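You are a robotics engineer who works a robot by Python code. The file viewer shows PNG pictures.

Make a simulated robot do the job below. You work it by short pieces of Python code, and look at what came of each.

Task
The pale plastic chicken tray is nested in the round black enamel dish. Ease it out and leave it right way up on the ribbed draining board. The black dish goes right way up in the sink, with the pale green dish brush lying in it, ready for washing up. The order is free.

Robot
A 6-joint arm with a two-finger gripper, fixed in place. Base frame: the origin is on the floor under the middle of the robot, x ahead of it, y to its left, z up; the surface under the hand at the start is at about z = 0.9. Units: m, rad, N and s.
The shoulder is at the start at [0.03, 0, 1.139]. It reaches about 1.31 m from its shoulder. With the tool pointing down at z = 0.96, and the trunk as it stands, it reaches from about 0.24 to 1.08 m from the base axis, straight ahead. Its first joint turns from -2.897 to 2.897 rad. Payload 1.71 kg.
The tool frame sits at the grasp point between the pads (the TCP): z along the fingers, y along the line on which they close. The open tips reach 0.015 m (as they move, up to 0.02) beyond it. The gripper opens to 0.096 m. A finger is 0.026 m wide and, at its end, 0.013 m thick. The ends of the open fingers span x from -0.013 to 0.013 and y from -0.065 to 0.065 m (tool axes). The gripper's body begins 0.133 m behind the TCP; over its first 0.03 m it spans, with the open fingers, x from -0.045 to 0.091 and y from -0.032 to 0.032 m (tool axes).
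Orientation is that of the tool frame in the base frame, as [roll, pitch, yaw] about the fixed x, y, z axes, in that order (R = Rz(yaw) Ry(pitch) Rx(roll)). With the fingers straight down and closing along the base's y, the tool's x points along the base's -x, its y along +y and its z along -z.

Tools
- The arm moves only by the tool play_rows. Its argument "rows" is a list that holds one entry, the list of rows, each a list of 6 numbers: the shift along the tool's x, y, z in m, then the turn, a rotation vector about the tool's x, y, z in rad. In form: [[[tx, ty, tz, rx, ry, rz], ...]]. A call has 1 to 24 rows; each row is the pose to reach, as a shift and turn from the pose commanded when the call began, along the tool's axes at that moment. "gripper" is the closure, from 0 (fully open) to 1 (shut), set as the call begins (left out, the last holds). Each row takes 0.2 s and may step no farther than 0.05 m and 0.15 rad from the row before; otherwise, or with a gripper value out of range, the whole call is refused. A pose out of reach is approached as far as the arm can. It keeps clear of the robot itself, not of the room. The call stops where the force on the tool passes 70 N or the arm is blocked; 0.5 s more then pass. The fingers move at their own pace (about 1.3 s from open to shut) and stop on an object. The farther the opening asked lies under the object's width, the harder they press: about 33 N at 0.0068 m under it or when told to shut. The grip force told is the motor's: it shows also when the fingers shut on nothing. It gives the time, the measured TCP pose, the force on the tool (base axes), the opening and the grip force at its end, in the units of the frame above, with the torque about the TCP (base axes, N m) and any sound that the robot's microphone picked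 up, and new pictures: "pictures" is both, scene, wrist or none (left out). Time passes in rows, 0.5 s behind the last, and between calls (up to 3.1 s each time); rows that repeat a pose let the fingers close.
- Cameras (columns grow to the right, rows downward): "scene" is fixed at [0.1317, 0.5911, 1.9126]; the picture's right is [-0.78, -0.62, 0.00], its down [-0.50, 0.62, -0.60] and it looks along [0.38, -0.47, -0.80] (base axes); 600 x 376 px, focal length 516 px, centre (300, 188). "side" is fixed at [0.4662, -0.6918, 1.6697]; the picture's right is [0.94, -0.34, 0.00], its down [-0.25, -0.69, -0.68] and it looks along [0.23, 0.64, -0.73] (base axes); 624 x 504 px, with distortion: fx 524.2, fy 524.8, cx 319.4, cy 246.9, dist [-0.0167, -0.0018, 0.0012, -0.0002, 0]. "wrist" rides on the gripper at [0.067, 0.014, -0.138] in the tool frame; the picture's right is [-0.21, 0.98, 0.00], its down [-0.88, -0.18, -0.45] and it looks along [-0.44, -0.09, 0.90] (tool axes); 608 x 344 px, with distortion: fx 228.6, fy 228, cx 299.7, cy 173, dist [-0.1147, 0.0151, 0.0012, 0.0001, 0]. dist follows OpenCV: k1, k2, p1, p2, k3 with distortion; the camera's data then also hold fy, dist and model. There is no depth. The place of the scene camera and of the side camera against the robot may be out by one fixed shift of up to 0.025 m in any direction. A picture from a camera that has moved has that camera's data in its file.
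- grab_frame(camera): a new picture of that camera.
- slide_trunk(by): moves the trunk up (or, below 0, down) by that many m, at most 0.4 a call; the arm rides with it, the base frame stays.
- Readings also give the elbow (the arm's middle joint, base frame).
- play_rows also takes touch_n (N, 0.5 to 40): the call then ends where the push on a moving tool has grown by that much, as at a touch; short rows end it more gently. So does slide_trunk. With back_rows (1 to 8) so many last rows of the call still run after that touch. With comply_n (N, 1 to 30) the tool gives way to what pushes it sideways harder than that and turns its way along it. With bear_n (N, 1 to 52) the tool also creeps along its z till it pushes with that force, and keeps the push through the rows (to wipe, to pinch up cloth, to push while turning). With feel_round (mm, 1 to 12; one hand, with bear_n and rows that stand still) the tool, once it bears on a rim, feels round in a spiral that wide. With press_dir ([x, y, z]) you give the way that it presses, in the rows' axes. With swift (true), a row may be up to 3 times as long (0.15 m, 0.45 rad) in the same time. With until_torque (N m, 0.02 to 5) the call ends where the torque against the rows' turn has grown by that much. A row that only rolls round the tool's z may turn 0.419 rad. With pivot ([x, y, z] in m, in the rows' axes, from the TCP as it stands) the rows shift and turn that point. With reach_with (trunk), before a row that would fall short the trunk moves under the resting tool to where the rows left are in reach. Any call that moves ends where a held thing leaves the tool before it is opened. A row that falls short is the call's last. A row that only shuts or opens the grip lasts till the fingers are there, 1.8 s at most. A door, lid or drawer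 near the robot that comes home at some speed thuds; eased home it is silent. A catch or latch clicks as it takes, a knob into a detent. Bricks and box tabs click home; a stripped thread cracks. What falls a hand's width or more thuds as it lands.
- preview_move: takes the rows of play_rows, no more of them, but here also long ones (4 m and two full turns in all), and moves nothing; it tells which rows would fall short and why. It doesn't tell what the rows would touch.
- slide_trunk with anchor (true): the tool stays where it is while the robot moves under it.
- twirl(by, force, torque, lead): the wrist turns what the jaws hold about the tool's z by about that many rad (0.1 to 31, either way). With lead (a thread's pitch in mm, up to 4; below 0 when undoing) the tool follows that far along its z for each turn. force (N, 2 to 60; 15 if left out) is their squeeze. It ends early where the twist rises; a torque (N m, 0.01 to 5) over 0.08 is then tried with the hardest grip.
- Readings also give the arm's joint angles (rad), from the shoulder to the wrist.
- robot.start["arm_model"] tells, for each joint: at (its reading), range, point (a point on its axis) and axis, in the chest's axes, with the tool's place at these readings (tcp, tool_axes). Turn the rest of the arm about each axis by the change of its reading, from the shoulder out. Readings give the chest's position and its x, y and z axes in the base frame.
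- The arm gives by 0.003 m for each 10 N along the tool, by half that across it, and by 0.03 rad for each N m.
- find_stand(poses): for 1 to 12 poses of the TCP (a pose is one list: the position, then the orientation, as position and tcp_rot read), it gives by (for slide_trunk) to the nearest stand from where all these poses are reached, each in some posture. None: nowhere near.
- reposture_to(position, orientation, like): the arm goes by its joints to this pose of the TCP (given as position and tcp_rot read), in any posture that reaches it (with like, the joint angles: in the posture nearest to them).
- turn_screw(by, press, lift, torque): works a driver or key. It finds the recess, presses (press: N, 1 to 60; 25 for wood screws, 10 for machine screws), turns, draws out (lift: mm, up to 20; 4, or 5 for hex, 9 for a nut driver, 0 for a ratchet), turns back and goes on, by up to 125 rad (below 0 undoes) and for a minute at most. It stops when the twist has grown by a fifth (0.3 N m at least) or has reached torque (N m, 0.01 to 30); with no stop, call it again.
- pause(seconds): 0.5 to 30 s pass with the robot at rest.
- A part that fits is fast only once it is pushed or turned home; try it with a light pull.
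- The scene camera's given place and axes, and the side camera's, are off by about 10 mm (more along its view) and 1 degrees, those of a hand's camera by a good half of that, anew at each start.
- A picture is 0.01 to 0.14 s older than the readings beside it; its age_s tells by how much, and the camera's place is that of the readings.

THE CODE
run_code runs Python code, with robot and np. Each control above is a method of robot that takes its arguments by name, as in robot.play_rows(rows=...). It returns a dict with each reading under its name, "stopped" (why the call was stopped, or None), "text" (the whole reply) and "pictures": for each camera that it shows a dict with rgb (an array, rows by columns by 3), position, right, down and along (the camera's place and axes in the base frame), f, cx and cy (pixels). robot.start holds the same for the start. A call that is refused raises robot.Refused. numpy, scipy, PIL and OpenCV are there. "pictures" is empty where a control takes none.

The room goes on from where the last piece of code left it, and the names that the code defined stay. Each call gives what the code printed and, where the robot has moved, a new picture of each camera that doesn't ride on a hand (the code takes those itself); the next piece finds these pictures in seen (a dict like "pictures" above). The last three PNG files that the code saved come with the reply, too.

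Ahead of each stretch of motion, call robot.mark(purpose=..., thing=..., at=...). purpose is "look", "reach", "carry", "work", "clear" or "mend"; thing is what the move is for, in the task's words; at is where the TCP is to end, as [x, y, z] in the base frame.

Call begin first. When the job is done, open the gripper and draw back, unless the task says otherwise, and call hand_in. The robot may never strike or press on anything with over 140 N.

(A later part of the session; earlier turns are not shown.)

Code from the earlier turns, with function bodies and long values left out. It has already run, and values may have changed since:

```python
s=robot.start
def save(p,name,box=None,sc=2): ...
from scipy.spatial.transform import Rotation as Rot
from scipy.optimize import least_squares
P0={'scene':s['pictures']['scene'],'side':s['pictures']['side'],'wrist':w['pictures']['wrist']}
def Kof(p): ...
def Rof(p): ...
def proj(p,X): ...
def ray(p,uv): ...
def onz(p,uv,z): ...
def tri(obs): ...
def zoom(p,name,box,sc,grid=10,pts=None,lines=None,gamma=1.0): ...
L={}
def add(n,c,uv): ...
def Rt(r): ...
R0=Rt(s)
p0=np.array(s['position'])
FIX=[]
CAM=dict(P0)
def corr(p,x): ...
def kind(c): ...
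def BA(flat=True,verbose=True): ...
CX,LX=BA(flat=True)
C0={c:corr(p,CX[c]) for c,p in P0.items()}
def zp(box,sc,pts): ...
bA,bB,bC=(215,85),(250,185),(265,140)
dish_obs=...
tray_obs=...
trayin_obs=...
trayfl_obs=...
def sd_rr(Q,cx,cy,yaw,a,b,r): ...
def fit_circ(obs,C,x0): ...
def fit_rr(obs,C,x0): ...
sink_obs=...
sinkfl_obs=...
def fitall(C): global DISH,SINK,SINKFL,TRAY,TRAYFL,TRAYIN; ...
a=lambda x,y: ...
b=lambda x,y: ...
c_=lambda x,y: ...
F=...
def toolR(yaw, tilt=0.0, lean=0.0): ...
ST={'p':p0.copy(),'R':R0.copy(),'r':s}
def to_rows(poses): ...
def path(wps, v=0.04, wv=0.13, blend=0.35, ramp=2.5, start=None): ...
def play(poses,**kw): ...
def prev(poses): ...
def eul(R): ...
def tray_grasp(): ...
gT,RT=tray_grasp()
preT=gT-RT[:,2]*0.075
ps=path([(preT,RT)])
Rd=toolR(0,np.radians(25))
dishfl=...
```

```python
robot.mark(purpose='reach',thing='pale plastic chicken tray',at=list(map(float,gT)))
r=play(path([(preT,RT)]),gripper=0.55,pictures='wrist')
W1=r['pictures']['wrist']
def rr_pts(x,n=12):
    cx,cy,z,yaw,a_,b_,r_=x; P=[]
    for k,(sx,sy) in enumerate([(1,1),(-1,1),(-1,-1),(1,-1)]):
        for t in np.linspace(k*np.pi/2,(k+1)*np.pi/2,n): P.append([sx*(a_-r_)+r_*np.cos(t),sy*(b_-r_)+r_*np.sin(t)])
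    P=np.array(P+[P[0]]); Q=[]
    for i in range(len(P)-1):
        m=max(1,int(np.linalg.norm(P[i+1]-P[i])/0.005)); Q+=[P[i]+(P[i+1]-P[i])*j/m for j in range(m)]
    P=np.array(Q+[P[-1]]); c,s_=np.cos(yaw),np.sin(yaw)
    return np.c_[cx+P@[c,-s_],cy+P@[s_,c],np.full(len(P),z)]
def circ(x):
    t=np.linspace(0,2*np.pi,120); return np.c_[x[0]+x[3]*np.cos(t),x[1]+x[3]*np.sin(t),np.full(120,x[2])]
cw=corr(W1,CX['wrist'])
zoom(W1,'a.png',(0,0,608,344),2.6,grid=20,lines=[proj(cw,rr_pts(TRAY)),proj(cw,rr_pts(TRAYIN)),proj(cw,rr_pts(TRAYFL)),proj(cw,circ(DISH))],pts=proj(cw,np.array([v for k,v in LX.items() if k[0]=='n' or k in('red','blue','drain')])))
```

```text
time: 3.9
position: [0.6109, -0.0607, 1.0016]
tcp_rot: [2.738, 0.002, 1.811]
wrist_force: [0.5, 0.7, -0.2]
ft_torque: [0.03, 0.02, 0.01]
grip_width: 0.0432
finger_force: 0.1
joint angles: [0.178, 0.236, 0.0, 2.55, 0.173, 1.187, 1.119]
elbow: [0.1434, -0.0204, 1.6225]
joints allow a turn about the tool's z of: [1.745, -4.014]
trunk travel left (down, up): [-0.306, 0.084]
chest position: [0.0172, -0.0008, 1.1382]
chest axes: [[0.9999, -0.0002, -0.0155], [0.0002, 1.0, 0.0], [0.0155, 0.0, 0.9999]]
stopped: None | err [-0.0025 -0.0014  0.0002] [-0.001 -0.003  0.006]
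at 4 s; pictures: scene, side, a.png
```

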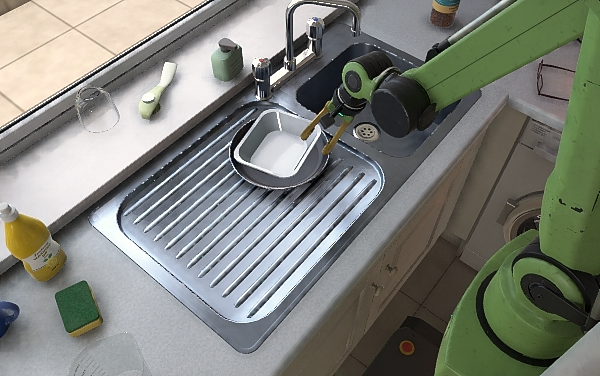

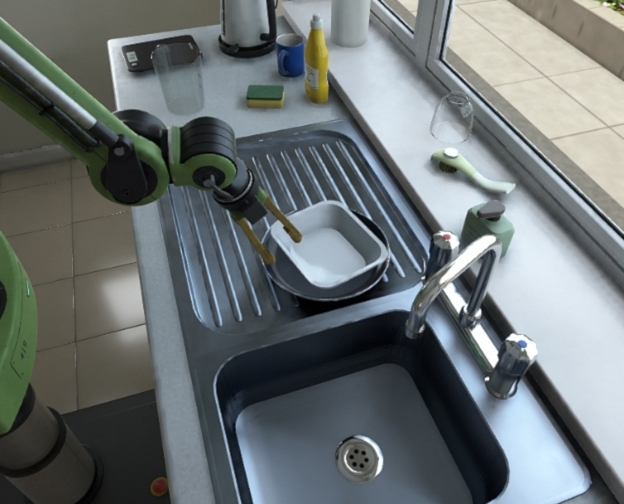

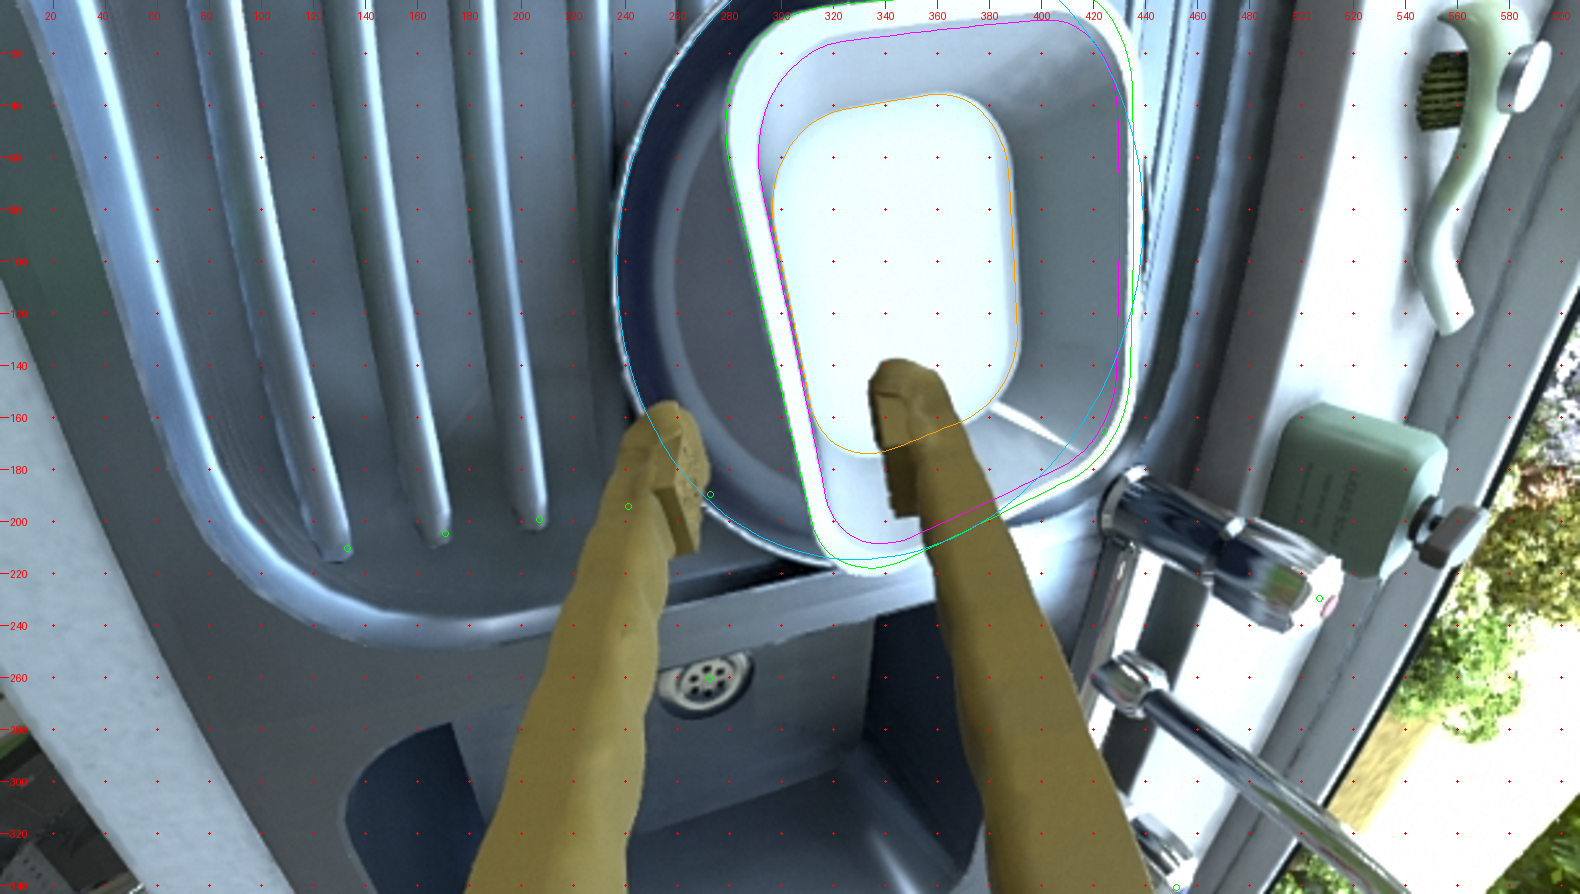

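```python
CAM['w1']=W1
q=lambda x,y:zp((0,0),2.6,[(x,y)])[0]
add('n0','w1',q(336,560));add('n1','w1',q(438,545));add('n2','w1',q(534,530));add('drain','w1',q(707,681));add('red','w1',q(1328,606))
add('cap','w1',q(1531,77));add('cap','scene',F['cap']['scene']);add('cap','side',F['cap']['side'])
for n,uv in (('tailnear',q(1446,334)),('tailfar',q(1473,314))):
    add(n,'w1',uv)
    for c in F[n]: add(n,c,F[n][c])
CX,LX=BA(flat=False)
C0={c:corr(p,CX[kind(c)]) for c,p in CAM.items()}
fitall(C0)
S1=dict(seen)
def tipbox(r):
    R=Rt(r);p=np.array(r['position']);h=r['grip_width']/2+0.001
    return [p+R@np.array([x,y,0.018]) for y in(-h-.013,-h,h,h+.013) for x in(-.013,.013)]
zoom(seen['scene'],'a.png',(280,40,450,170),8,pts=proj(C0['scene'],tipbox(r)))
zoom(seen['side'],'b.png',(190,150,320,280),8,pts=proj(C0['side'],tipbox(r)))
cw=C0['w1']
zoom(W1,'c.png',(0,0,608,344),2.6,grid=20,lines=[proj(cw,rr_pts(TRAY)),proj(cw,rr_pts(TRAYIN)),proj(cw,rr_pts(TRAYFL)),proj(cw,circ(DISH))],pts=proj(cw,np.array([v for k,v in LX.items() if k[0]=='n' or k in('red','blue','drain')]+tipbox(r))))
```

```text
cost 22.646272434004217 202
[[-0.0061  0.0156  0.0179  0.0003 -0.0023 -0.0068]
 [-0.0054  0.0015  0.0097  0.0085  0.0026 -0.0112]
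 [-0.0002 -0.0024  0.0165 -0.009  -0.004   0.0037]]
f0 [0.4816 0.3329 0.8949]
f1 [0.5164 0.3331 0.8951]
f2 [0.5519 0.3329 0.8952]
f3 [0.5876 0.3331 0.8951]
f4 [0.6229 0.3327 0.8953]
f5 [0.6585 0.3322 0.8952]
f6 [0.6942 0.3316 0.8952]
f7 [0.7301 0.3315 0.8951]
f8 [0.7659 0.3316 0.895 ]
f9 [0.8013 0.3311 0.8948]
f10 [0.8372 0.3313 0.8949]
f11 [0.873  0.331  0.8949]
n0 [ 0.478  -0.1232  0.8936]
n1 [ 0.5142 -0.1238  0.8933]
n2 [ 0.5501 -0.124   0.8932]
n3 [ 0.5861 -0.1242  0.893 ]
n11 [ 0.8706 -0.1251  0.8932]
n4 [ 0.6224 -0.1247  0.8934]
red [ 0.8791 -0.1659  1.0286]
blue [ 0.8784 -0.3914  1.0278]
drain [ 0.6547 -0.3685  0.7437]
estop [ 0.2393 -0.0896  0.2338]
cap [1.0362 0.0871 0.9914]
tailnear [ 1.0885 -0.054   0.9785]
tailfar [ 1.1167 -0.0393  0.9818]
dish [ 0.7097 -0.0334  0.923   0.1244] 0.8941409406640903
tray [ 0.7138 -0.035   0.9458  0.2398  0.0846  0.1004  0.0373] 0.9057962079066225
trayin [ 0.7131 -0.0355  0.9463  0.2336  0.0757  0.0902  0.0343] 0.9439862311675092
trayfl [ 0.7127 -0.0351  0.9031  0.2291  0.0572  0.0736  0.0372] 0.6052185227384906
sink [ 0.6345 -0.3685  0.9074 -0.0038  0.189   0.1711  0.0614] 1.237994985880337
sinkfl [ 0.6385 -0.3703  0.7441  0.0012  0.1759  0.1614  0.0457] 1.0684601119181658
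at 4 s; pictures: a.png, b.png, c.png
```

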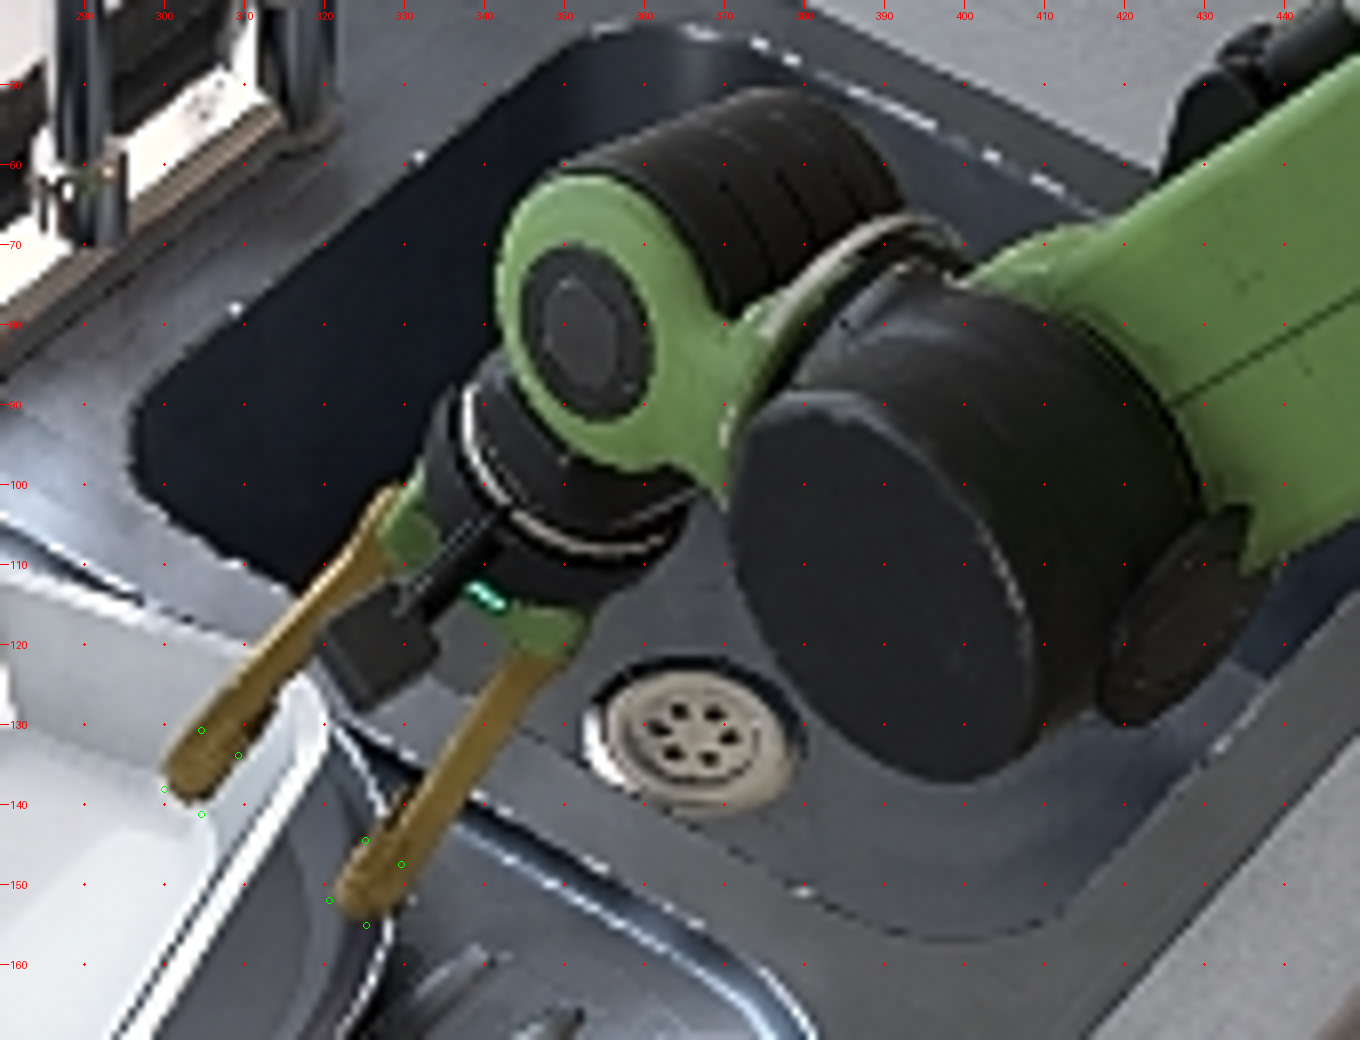

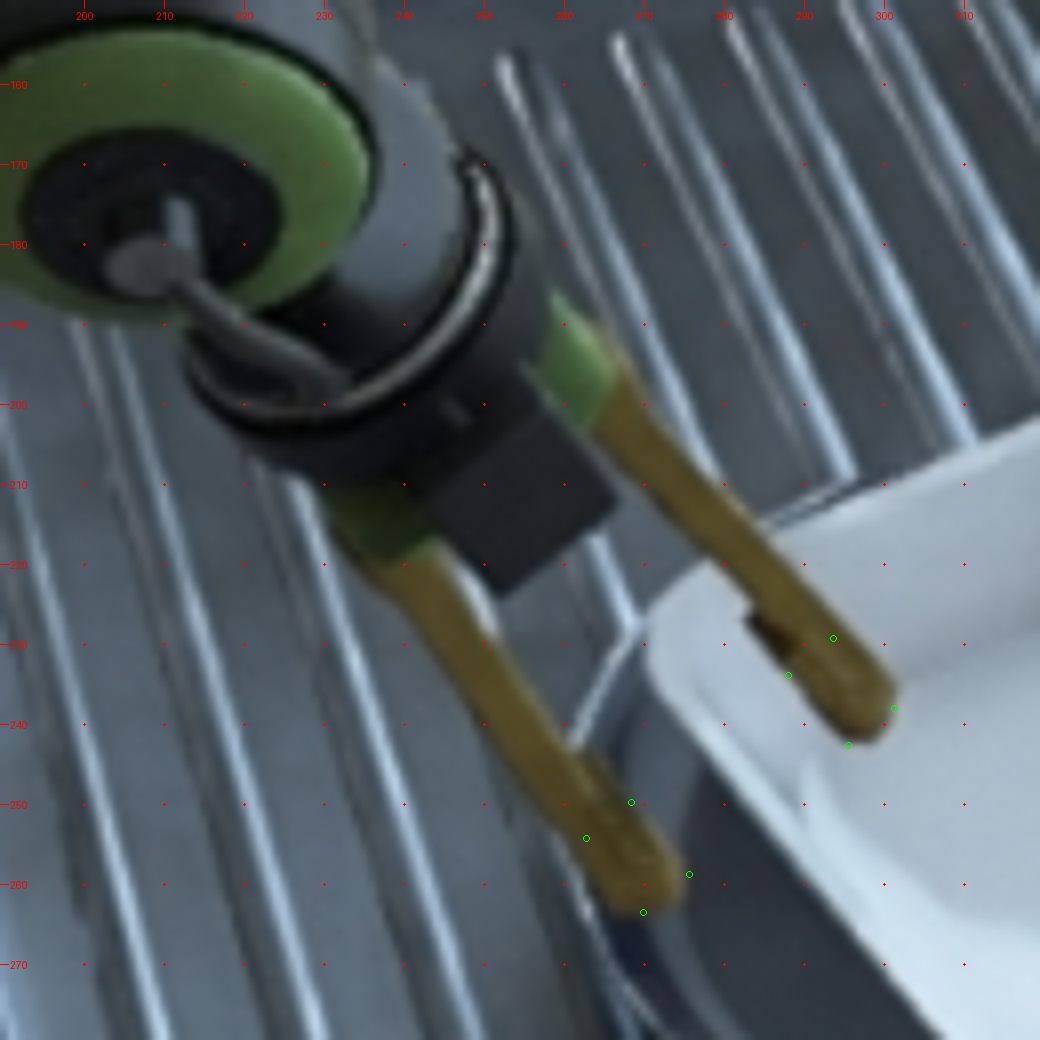

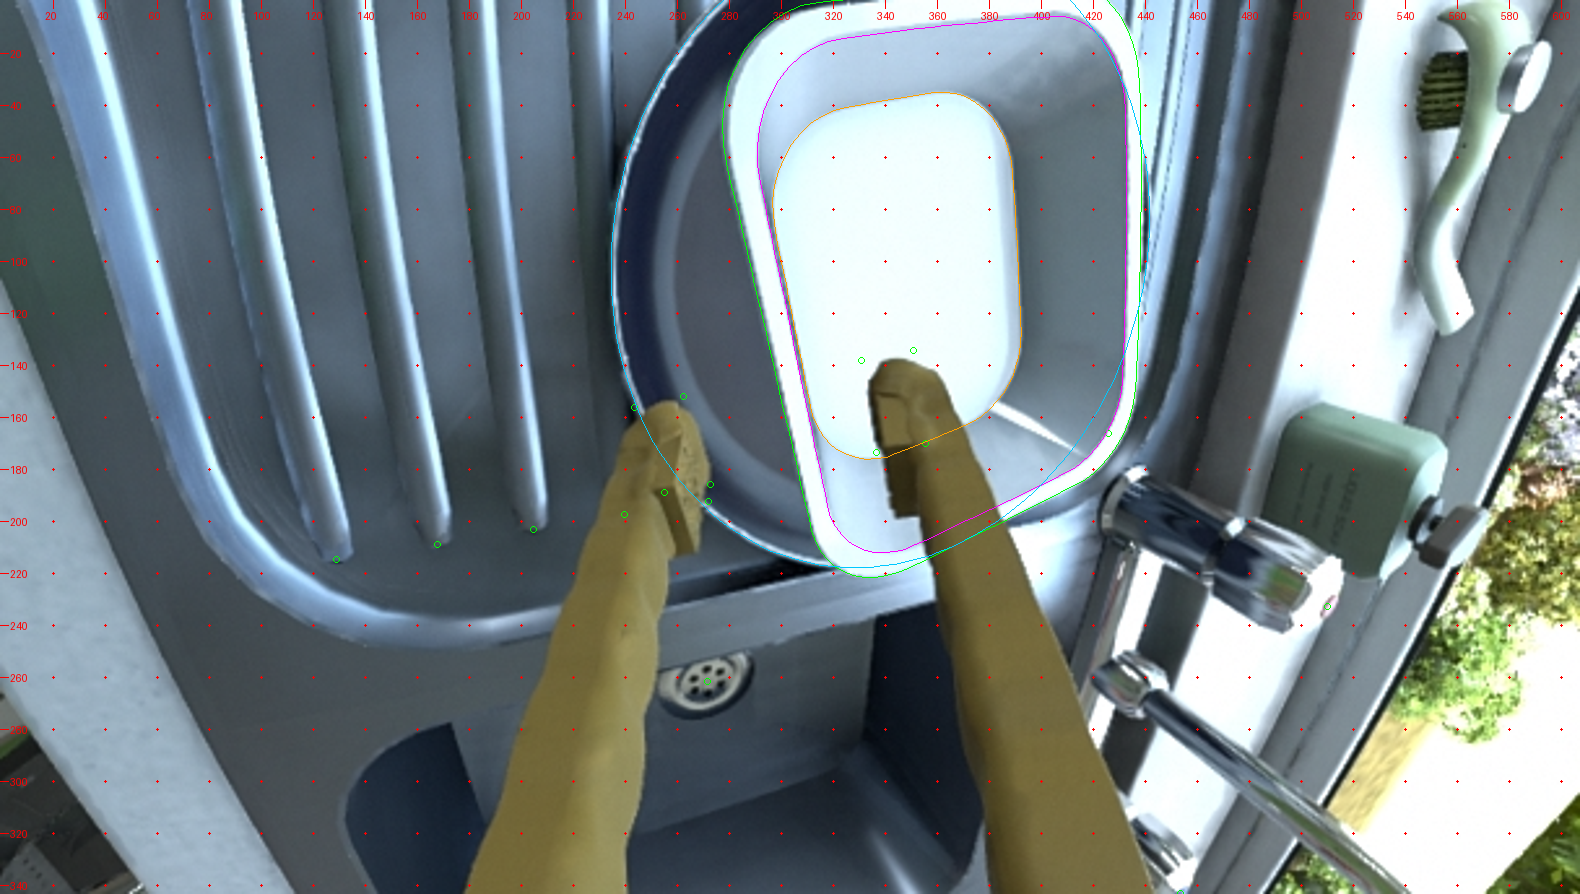

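```python
import inspect
def BA(flat=False,verbose=True):
    names=[n for n in L if len(L[n])>1]
    X0=np.array([tri([(CAM[c],uv) for c,uv in L[n].items()])[0] for n in names])
    ks={'scene':0,'side':6,'wrist':12}
    def res(x):
        C={c:corr(p,x[ks[kind(c)]:ks[kind(c)]+6]) for c,p in CAM.items()}
        X=x[18:].reshape(-1,3); r=[]
        for c in C:
            idx=[i for i,n in enumerate(names) if c in L[n]]
            if idx: r+=list(((proj(C[c],X[idx])-np.array([L[names[i]][c] for i in idx]))/0.6).ravel())
        for c,Y,uv,sg in FIX: r+=list((proj(C[c],Y)[0]-uv)/sg)
        sf=np.array([.014,.014,.028])
        r+=list(x[0:3]/sf)+list(x[3:6]/0.012)+list(x[6:9]/sf)+list(x[9:12]/0.012)+list(x[12:15]/[.004,.004,.012])+list(x[15:18]/0.007)
        zf=np.array([X[i,2] for i,n in enumerate(names) if n[0]=='f' and n[1:].isdigit()]); zn=np.array([X[i,2] for i,n in enumerate(names) if n[0]=='n' and n[1:].isdigit()])
        r+=list((zf-zf.mean())/0.001)+list((zn-zn.mean())/0.001)
        if flat: r.append((zf.mean()-zn.mean())/0.002)
        return np.array(r)
    o=least_squares(res,np.r_[np.zeros(18),X0.ravel()],loss='soft_l1',x_scale=0.01)
    x=o.x
    if verbose:
        print('cost',o.cost,len(o.fun)); print(x[:18].reshape(3,6).round(4))
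        for n,X in zip(names,x[18:].reshape(-1,3)):
            if not n[1:].isdigit() or n[1:] in('0','11'): print(n,X.round(4))
    return {k:x[v:v+6] for k,v in ks.items()},dict(zip(names,x[18:].reshape(-1,3)))
Xt=np.mean(tipbox(r),0)
FIX.append(('scene',Xt,proj(C0['scene'],Xt)[0]+[0.3,0.0],0.7)); FIX.append(('side',Xt,proj(C0['side'],Xt)[0]+[0.2,0.8],0.7))
CX,LX=BA()
C0={c:corr(p,CX[kind(c)]) for c,p in CAM.items()}
fitall(C0)
gT,RT=tray_grasp(); print(gT)
assert np.linalg.norm(gT-[0.639,-0.053,0.938])<0.006
robot.mark(purpose='reach',thing='pale plastic chicken tray',at=list(map(float,gT)))
r=play(path([(gT+[0.001,0,0],RT)],v=0.02),gripper=0.66,pictures='wrist')
W2=r['pictures']['wrist']; cw=corr(W2,CX['wrist'])
zoom(W2,'c.png',(0,0,608,344),2.6,grid=20,lines=[proj(cw,rr_pts(TRAY)),proj(cw,rr_pts(TRAYIN)),proj(cw,rr_pts(TRAYFL)),proj(cw,circ(DISH))],pts=proj(cw,np.array([v for k,v in LX.items() if k[0]=='n' or k in('red','blue','drain')]+tipbox(r))))
```

```text
cost 19.858987470696036 206
[[-0.0056  0.0151  0.0207  0.0004 -0.0026 -0.0063]
 [-0.0051  0.0024  0.0118  0.0101  0.0019 -0.0112]
 [-0.0005 -0.0022  0.0164 -0.0089 -0.0027  0.0041]]
f0 [0.4816 0.3322 0.8966]
f11 [0.8718 0.3302 0.8967]
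n0 [ 0.4782 -0.1228  0.8945]
n11 [ 0.8697 -0.1245  0.8943]
red [ 0.878  -0.1656  1.0292]
blue [ 0.8773 -0.3903  1.0283]
drain [ 0.6545 -0.3672  0.7453]
estop [ 0.2403 -0.0886  0.2375]
cap [1.0346 0.0867 0.9924]
tailnear [ 1.0867 -0.0538  0.9796]
tailfar [ 1.1148 -0.0392  0.983 ]
dish [ 0.7092 -0.0332  0.9241  0.1241] 0.9116072594718543
tray [ 0.7132 -0.0348  0.9468  0.2394  0.0844  0.1001  0.0373] 0.9015207999730681
trayin [ 0.7126 -0.0353  0.9473  0.2329  0.0754  0.09    0.0342] 0.9200521728740015
trayfl [ 0.7122 -0.0349  0.9043  0.2288  0.057   0.0734  0.0371] 0.6146772939660013
sink [ 0.6342 -0.3673  0.9082 -0.0041  0.1884  0.1705  0.0612] 1.263219730159681
sinkfl [ 0.6382 -0.3689  0.7457  0.0013  0.1753  0.1608  0.0454] 1.0839652724178734
[ 0.6382 -0.0529  0.9388]
time: 5.4
position: [0.6379, -0.0562, 0.9414]
tcp_rot: [2.74, 0.002, 1.801]
wrist_force: [-1.8, -0.6, 0.5]
ft_torque: [0.01, 0.02, 0.0]
grip_width: 0.0319
finger_force: 0.1
joint angles: [0.155, 0.41, 0.0, 2.693, 0.159, 1.182, 1.154]
elbow: [0.2287, -0.0296, 1.5949]
joints allow a turn about the tool's z of: [1.745, -4.014]
trunk travel left (down, up): [-0.306, 0.084]
chest position: [0.0174, -0.0007, 1.1382]
chest axes: [[0.9999, -0.0002, -0.0157], [0.0002, 1.0, -0.0001], [0.0157, 0.0001, 0.9999]]
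stopped: None | err [-0.0013 -0.0033  0.0026] [-0.002 -0.001 -0.003]
at 5 s; pictures: scene, side, c.png
```

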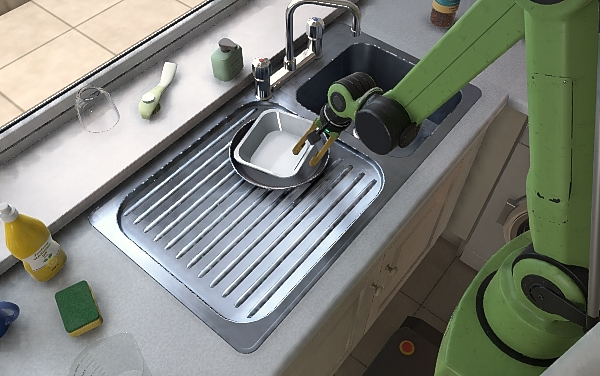

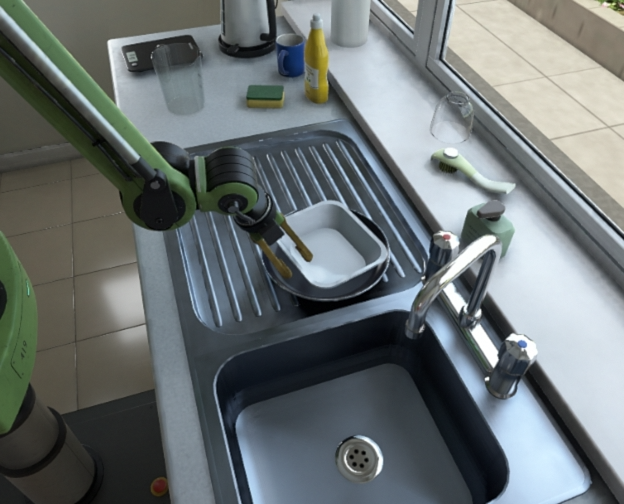

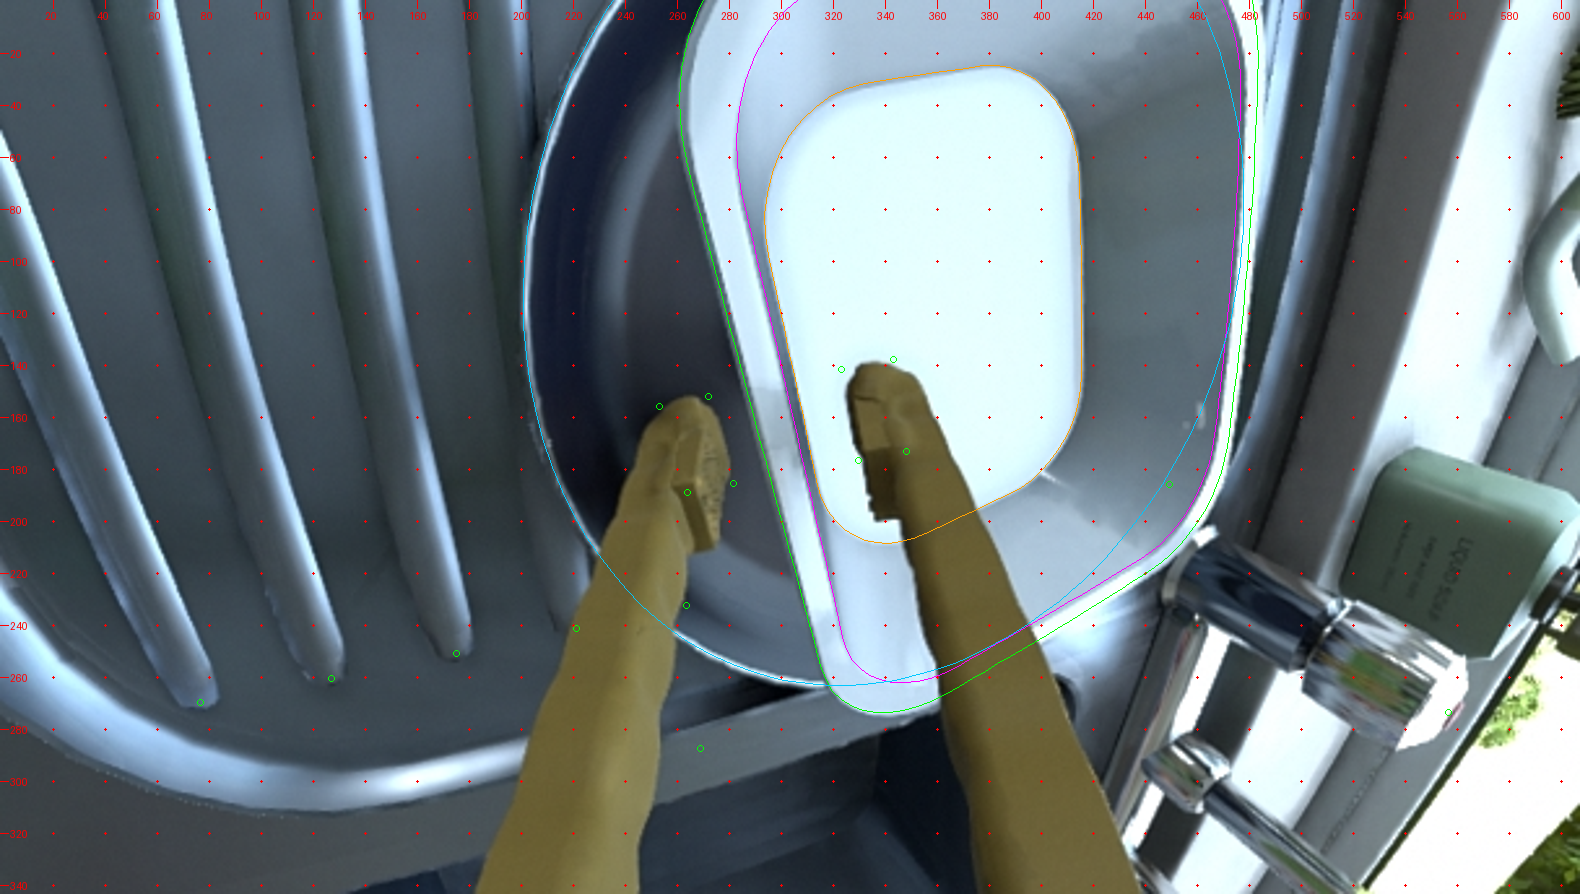

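```python
def sync():
    ST['p']=np.array(ST['r']['position']); ST['R']=Rt(ST['r'])
sync()
r=play([(ST['p'],ST['R'])],gripper=0.98,pictures='wrist')
W3=r['pictures']['wrist']; cw=corr(W3,CX['wrist'])
zoom(W3,'c.png',(0,0,608,344),2.6,grid=20,lines=[proj(cw,rr_pts(TRAY)),proj(cw,rr_pts(TRAYIN)),proj(cw,rr_pts(TRAYFL)),proj(cw,circ(DISH))])
```

```text
time: 6.5
position: [0.6372, -0.0547, 0.9425]
tcp_rot: [2.73, 0.003, 1.798]
wrist_force: [2.0, 0.0, 2.5]
mean force: [0.57, 0.27, 1.36]
ft_torque: [0.05, -0.37, 0.01]
grip_width: 0.006
finger_force: 31.7
joint angles: [0.154, 0.407, 0.0, 2.695, 0.162, 1.173, 1.154]
elbow: [0.2239, -0.0312, 1.597]
joints allow a turn about the tool's z of: [1.745, -4.014]
trunk travel left (down, up): [-0.306, 0.084]
chest position: [0.0173, -0.0008, 1.1382]
chest axes: [[0.9999, -0.0001, -0.0156], [0.0001, 1.0, 0.0], [0.0156, 0.0, 0.9999]]
stopped: None | err [-0.0007  0.0015  0.0011] [ 0.001 -0.01  -0.003]
at 7 s; pictures: scene, side, c.png
```

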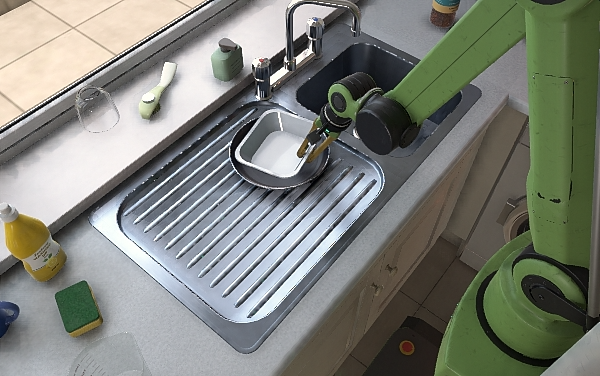

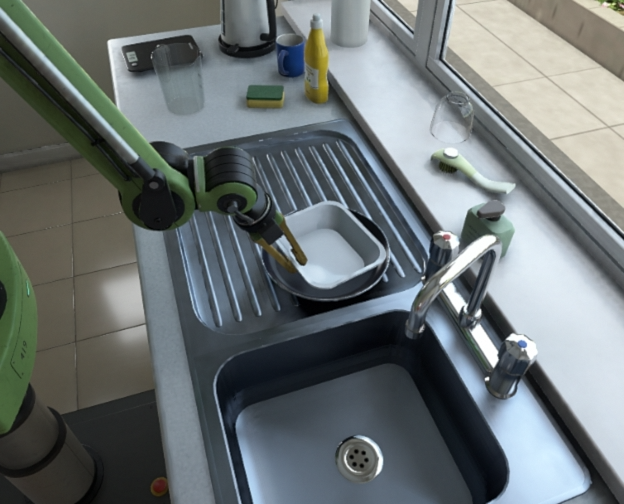

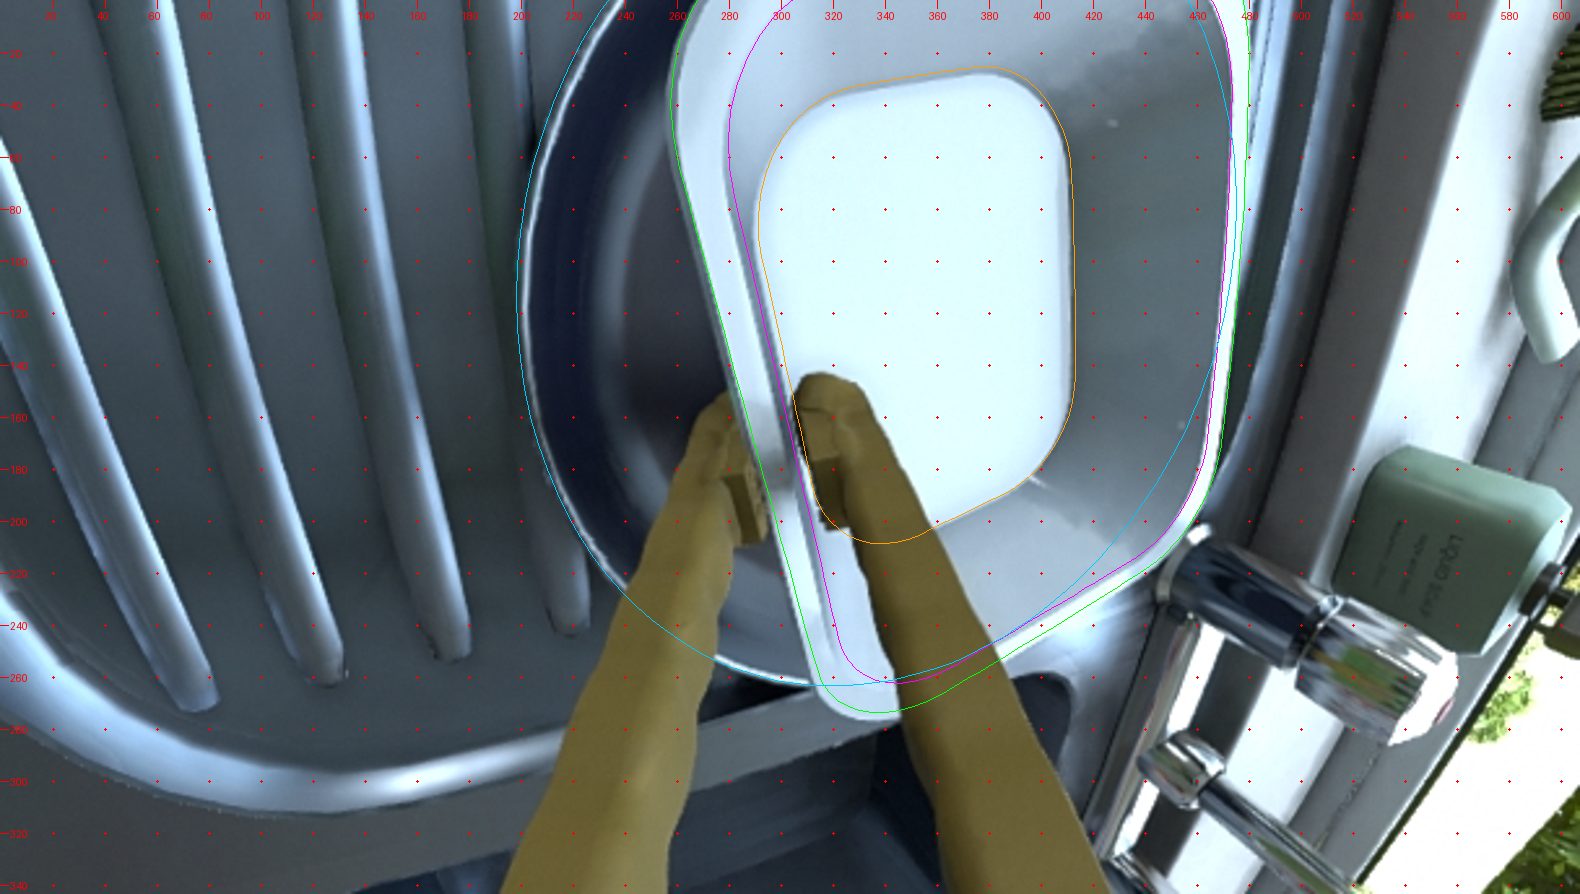

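```python
pG,RG=ST['p'].copy(),ST['R'].copy()
robot.mark(purpose='carry',thing='pale plastic chicken tray',at=[0.58,0.212,0.937])
r=play(path([(pG+[0,0,0.075],RG)],v=0.014),pictures='wrist')
W4=r['pictures']['wrist']; cw=corr(W4,CX['wrist'])
def moved(P,r): return (P-pG)@RG@Rt(r).T+np.array(r['position'])
zoom(W4,'c.png',(0,0,608,344),2.6,grid=20,lines=[proj(cw,moved(rr_pts(x),r)) for x in(TRAY,TRAYIN,TRAYFL)]+[proj(cw,circ(DISH))])
sc=robot.grab_frame(camera='scene')['pictures']['scene']; sd=robot.grab_frame(camera='side')['pictures']['side']
zoom(sc,'a.png',(215,70,355,200),8,lines=[proj(C0['scene'],moved(rr_pts(x),r)) for x in(TRAY,)]+[proj(C0['scene'],circ(DISH))])
zoom(sd,'b.png',(250,160,410,310),7,lines=[proj(C0['side'],moved(rr_pts(x),r)) for x in(TRAY,)]+[proj(C0['side'],circ(DISH))])
```

```text
time: 8.5
position: [0.6389, -0.0532, 1.0144]
tcp_rot: [2.74, 0.002, 1.801]
wrist_force: [-0.1, -0.3, 0.3]
ft_torque: [-0.02, 0.02, -0.01]
grip_width: 0.006
finger_force: 31.2
joint angles: [0.152, 0.244, 0.0, 2.494, 0.157, 1.183, 1.155]
elbow: [0.1467, -0.0191, 1.6216]
joints allow a turn about the tool's z of: [1.745, -4.014]
trunk travel left (down, up): [-0.306, 0.084]
chest position: [0.0175, -0.0008, 1.1382]
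chest axes: [[0.9999, -0.0001, -0.0158], [0.0001, 1.0, 0.0], [0.0158, 0.0, 0.9999]]
stopped: None | err [ 0.001  0.003 -0.002] [0. 0. 0.]
at 8 s; pictures: scene, side, c.png, a.png, b.png
```

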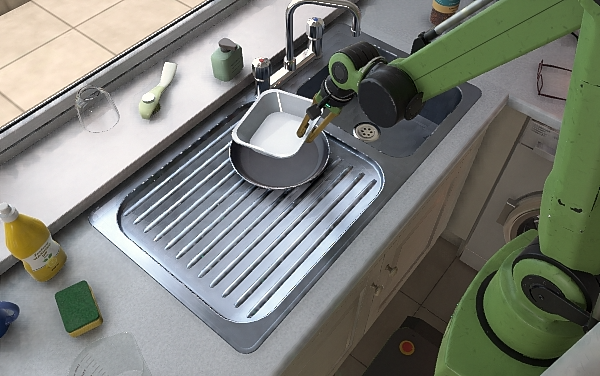

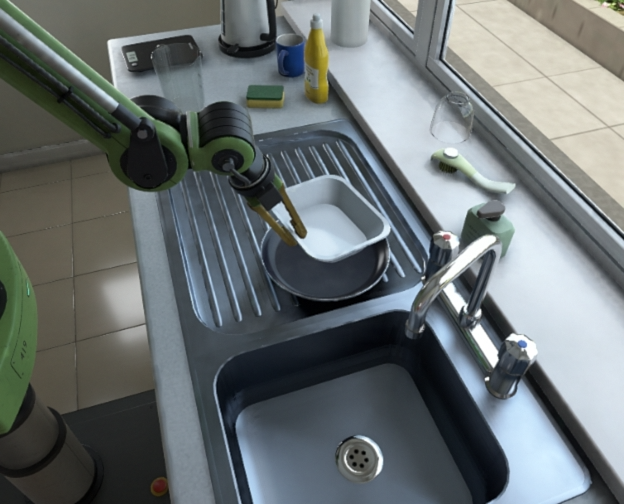

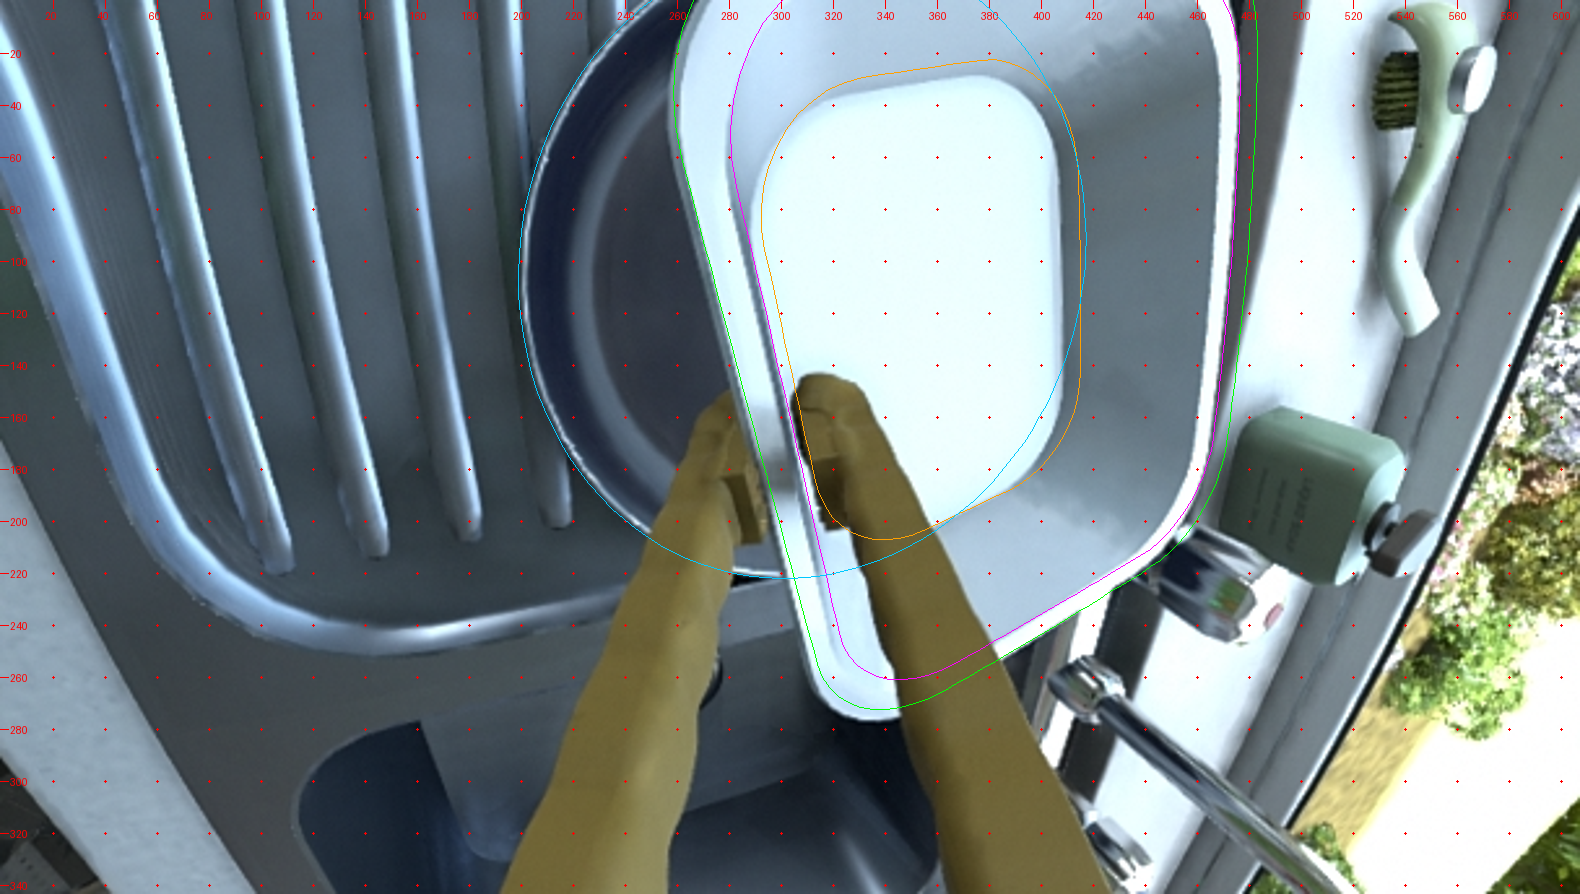

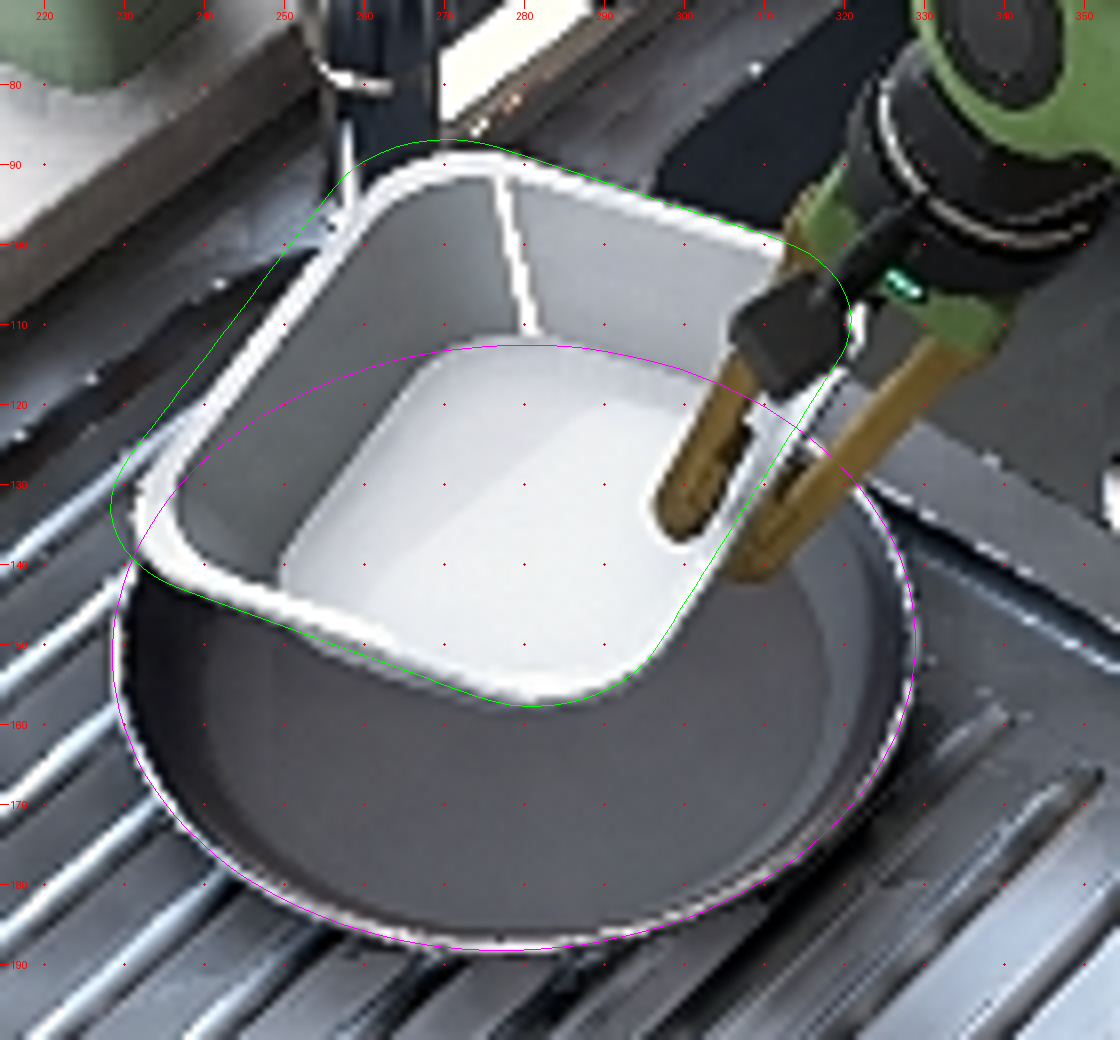

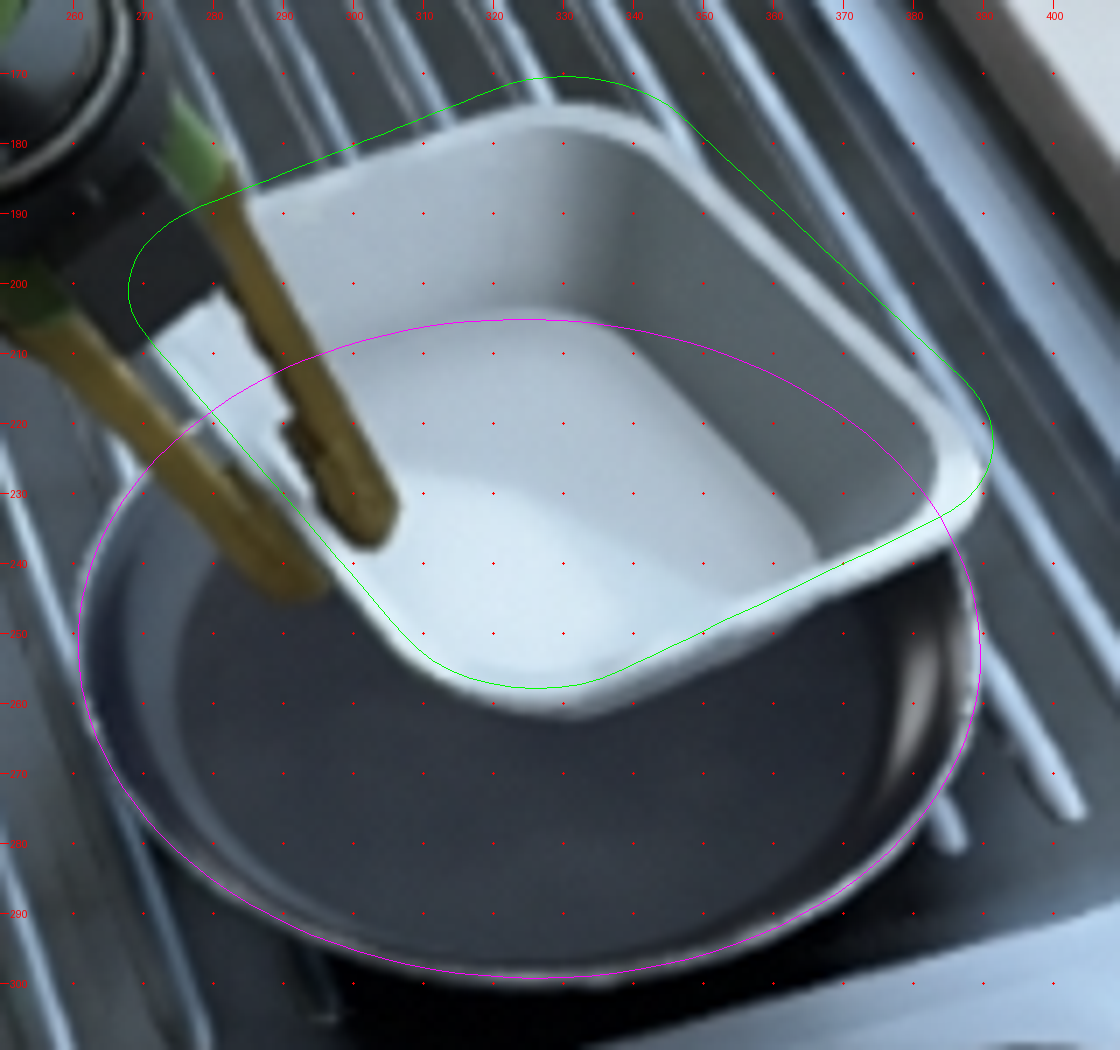

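```python
obsT=[(C0['scene'],zp((215,70),8,[(480,150),(400,170),(350,215),(250,345),(170,445),(135,510),(150,565),(200,592),(530,700),(600,690),(645,655),(620,185),(760,232)]),TRAY),
(C0['side'],zp((250,160),7,[(570,102),(640,120),(720,185),(850,310),(960,420),(980,480),(955,535),(880,577),(260,200),(400,147),(490,115),(340,575),(410,660)]),TRAY),
(cw,zp((0,0),2.6,[(975,75),(1030,100),(1056,160),(1062,300),(1060,420),(1030,478),(950,520),(850,92),(790,125),(752,210)]),TRAYFL),
(cw,zp((0,0),2.6,[(668,100),(690,220),(735,400),(790,620),(815,695),(870,720),(1030,640),(1150,570),(1200,500),(1222,350),(1238,100)]),TRAY)]
pc=np.array(r['position'])
def fres(x):
    Rx=Rot.from_rotvec(x[3:]).as_matrix(); out=[]
    for cam,uv,m in obsT:
        # camera into the tray's first frame
        M=(Rx@Rt(r)@RG.T); q_=dict(cam); q_['position']=M.T@(cam['position']-pc-x[:3])+pG
        q_['right'],q_['down'],q_['along']=(M.T@Rof(cam)).T
        out.append(sd_rr(onz(q_,uv,m[2]),m[0],m[1],*m[3:]))
    return np.concatenate(out)*1000
o=least_squares(fres,np.zeros(6),x_scale=.01,loss='soft_l1'); print(o.x,np.degrees(o.x[3:]),np.std(o.fun))
HT=o.x
CW4=cw
CC={'scene':C0['scene'],'side':C0['side'],'w':cw}
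rim={'scene':zp((215,70),8,[(125,590),(115,660),(130,740),(200,835),(330,912),(520,945),(650,925),(780,865),(870,780),(913,660),(900,570),(865,500)]),
'side':zp((250,160),7,[(185,430),(120,500),(85,580),(82,660),(110,750),(200,860),(350,945),(550,978),(700,962),(850,890),(940,790),(975,690),(965,580)]),
'w':zp((0,0),2.6,[(655,3),(590,70),(545,160),(524,280),(535,380),(575,465),(640,530),(745,572)])}
print('rim',fit_circ(rim,CC,DISH))
k1={'scene':zp((215,70),8,[(850,560),(868,640),(855,720),(800,810),(700,875),(165,620),(170,700)]),'side':zp((250,160),7,[(150,510),(125,600),(130,700),(180,800),(280,890)]),'w':zp((0,0),2.6,[(660,75),(600,160),(570,270),(580,370),(620,450),(660,487)])}
k2={'scene':zp((215,70),8,[(800,580),(828,660),(815,750),(750,835),(650,885),(205,660),(225,760),(300,845)]),'side':zp((250,160),7,[(210,565),(175,670),(195,770),(270,860),(350,910),(880,700),(850,800),(780,880)]),'w':zp((0,0),2.6,[(660,115),(615,190),(596,280),(605,360),(640,430),(675,465)])}
print('k1',fit_circ(k1,CC,[.71,-.03,.91,.11]));print('k2',fit_circ(k2,CC,[.71,-.03,.9,.1]))
```

```text
[-0.0028 -0.0026  0.0001 -0.0099  0.0314 -0.0214] [-0.5699  1.8013 -1.2249] 1.8457132771950904
rim (array([ 0.7094, -0.0337,  0.9245,  0.1233]), np.float64(0.940013818126293))
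k1 (array([ 0.7097, -0.0344,  0.9182,  0.1095]), np.float64(2.9606606727646456))
k2 (array([ 0.7092, -0.0344,  0.9054,  0.098 ]), np.float64(1.0767915008378017))
at 8 s; pictures: none, as the robot has not moved
```

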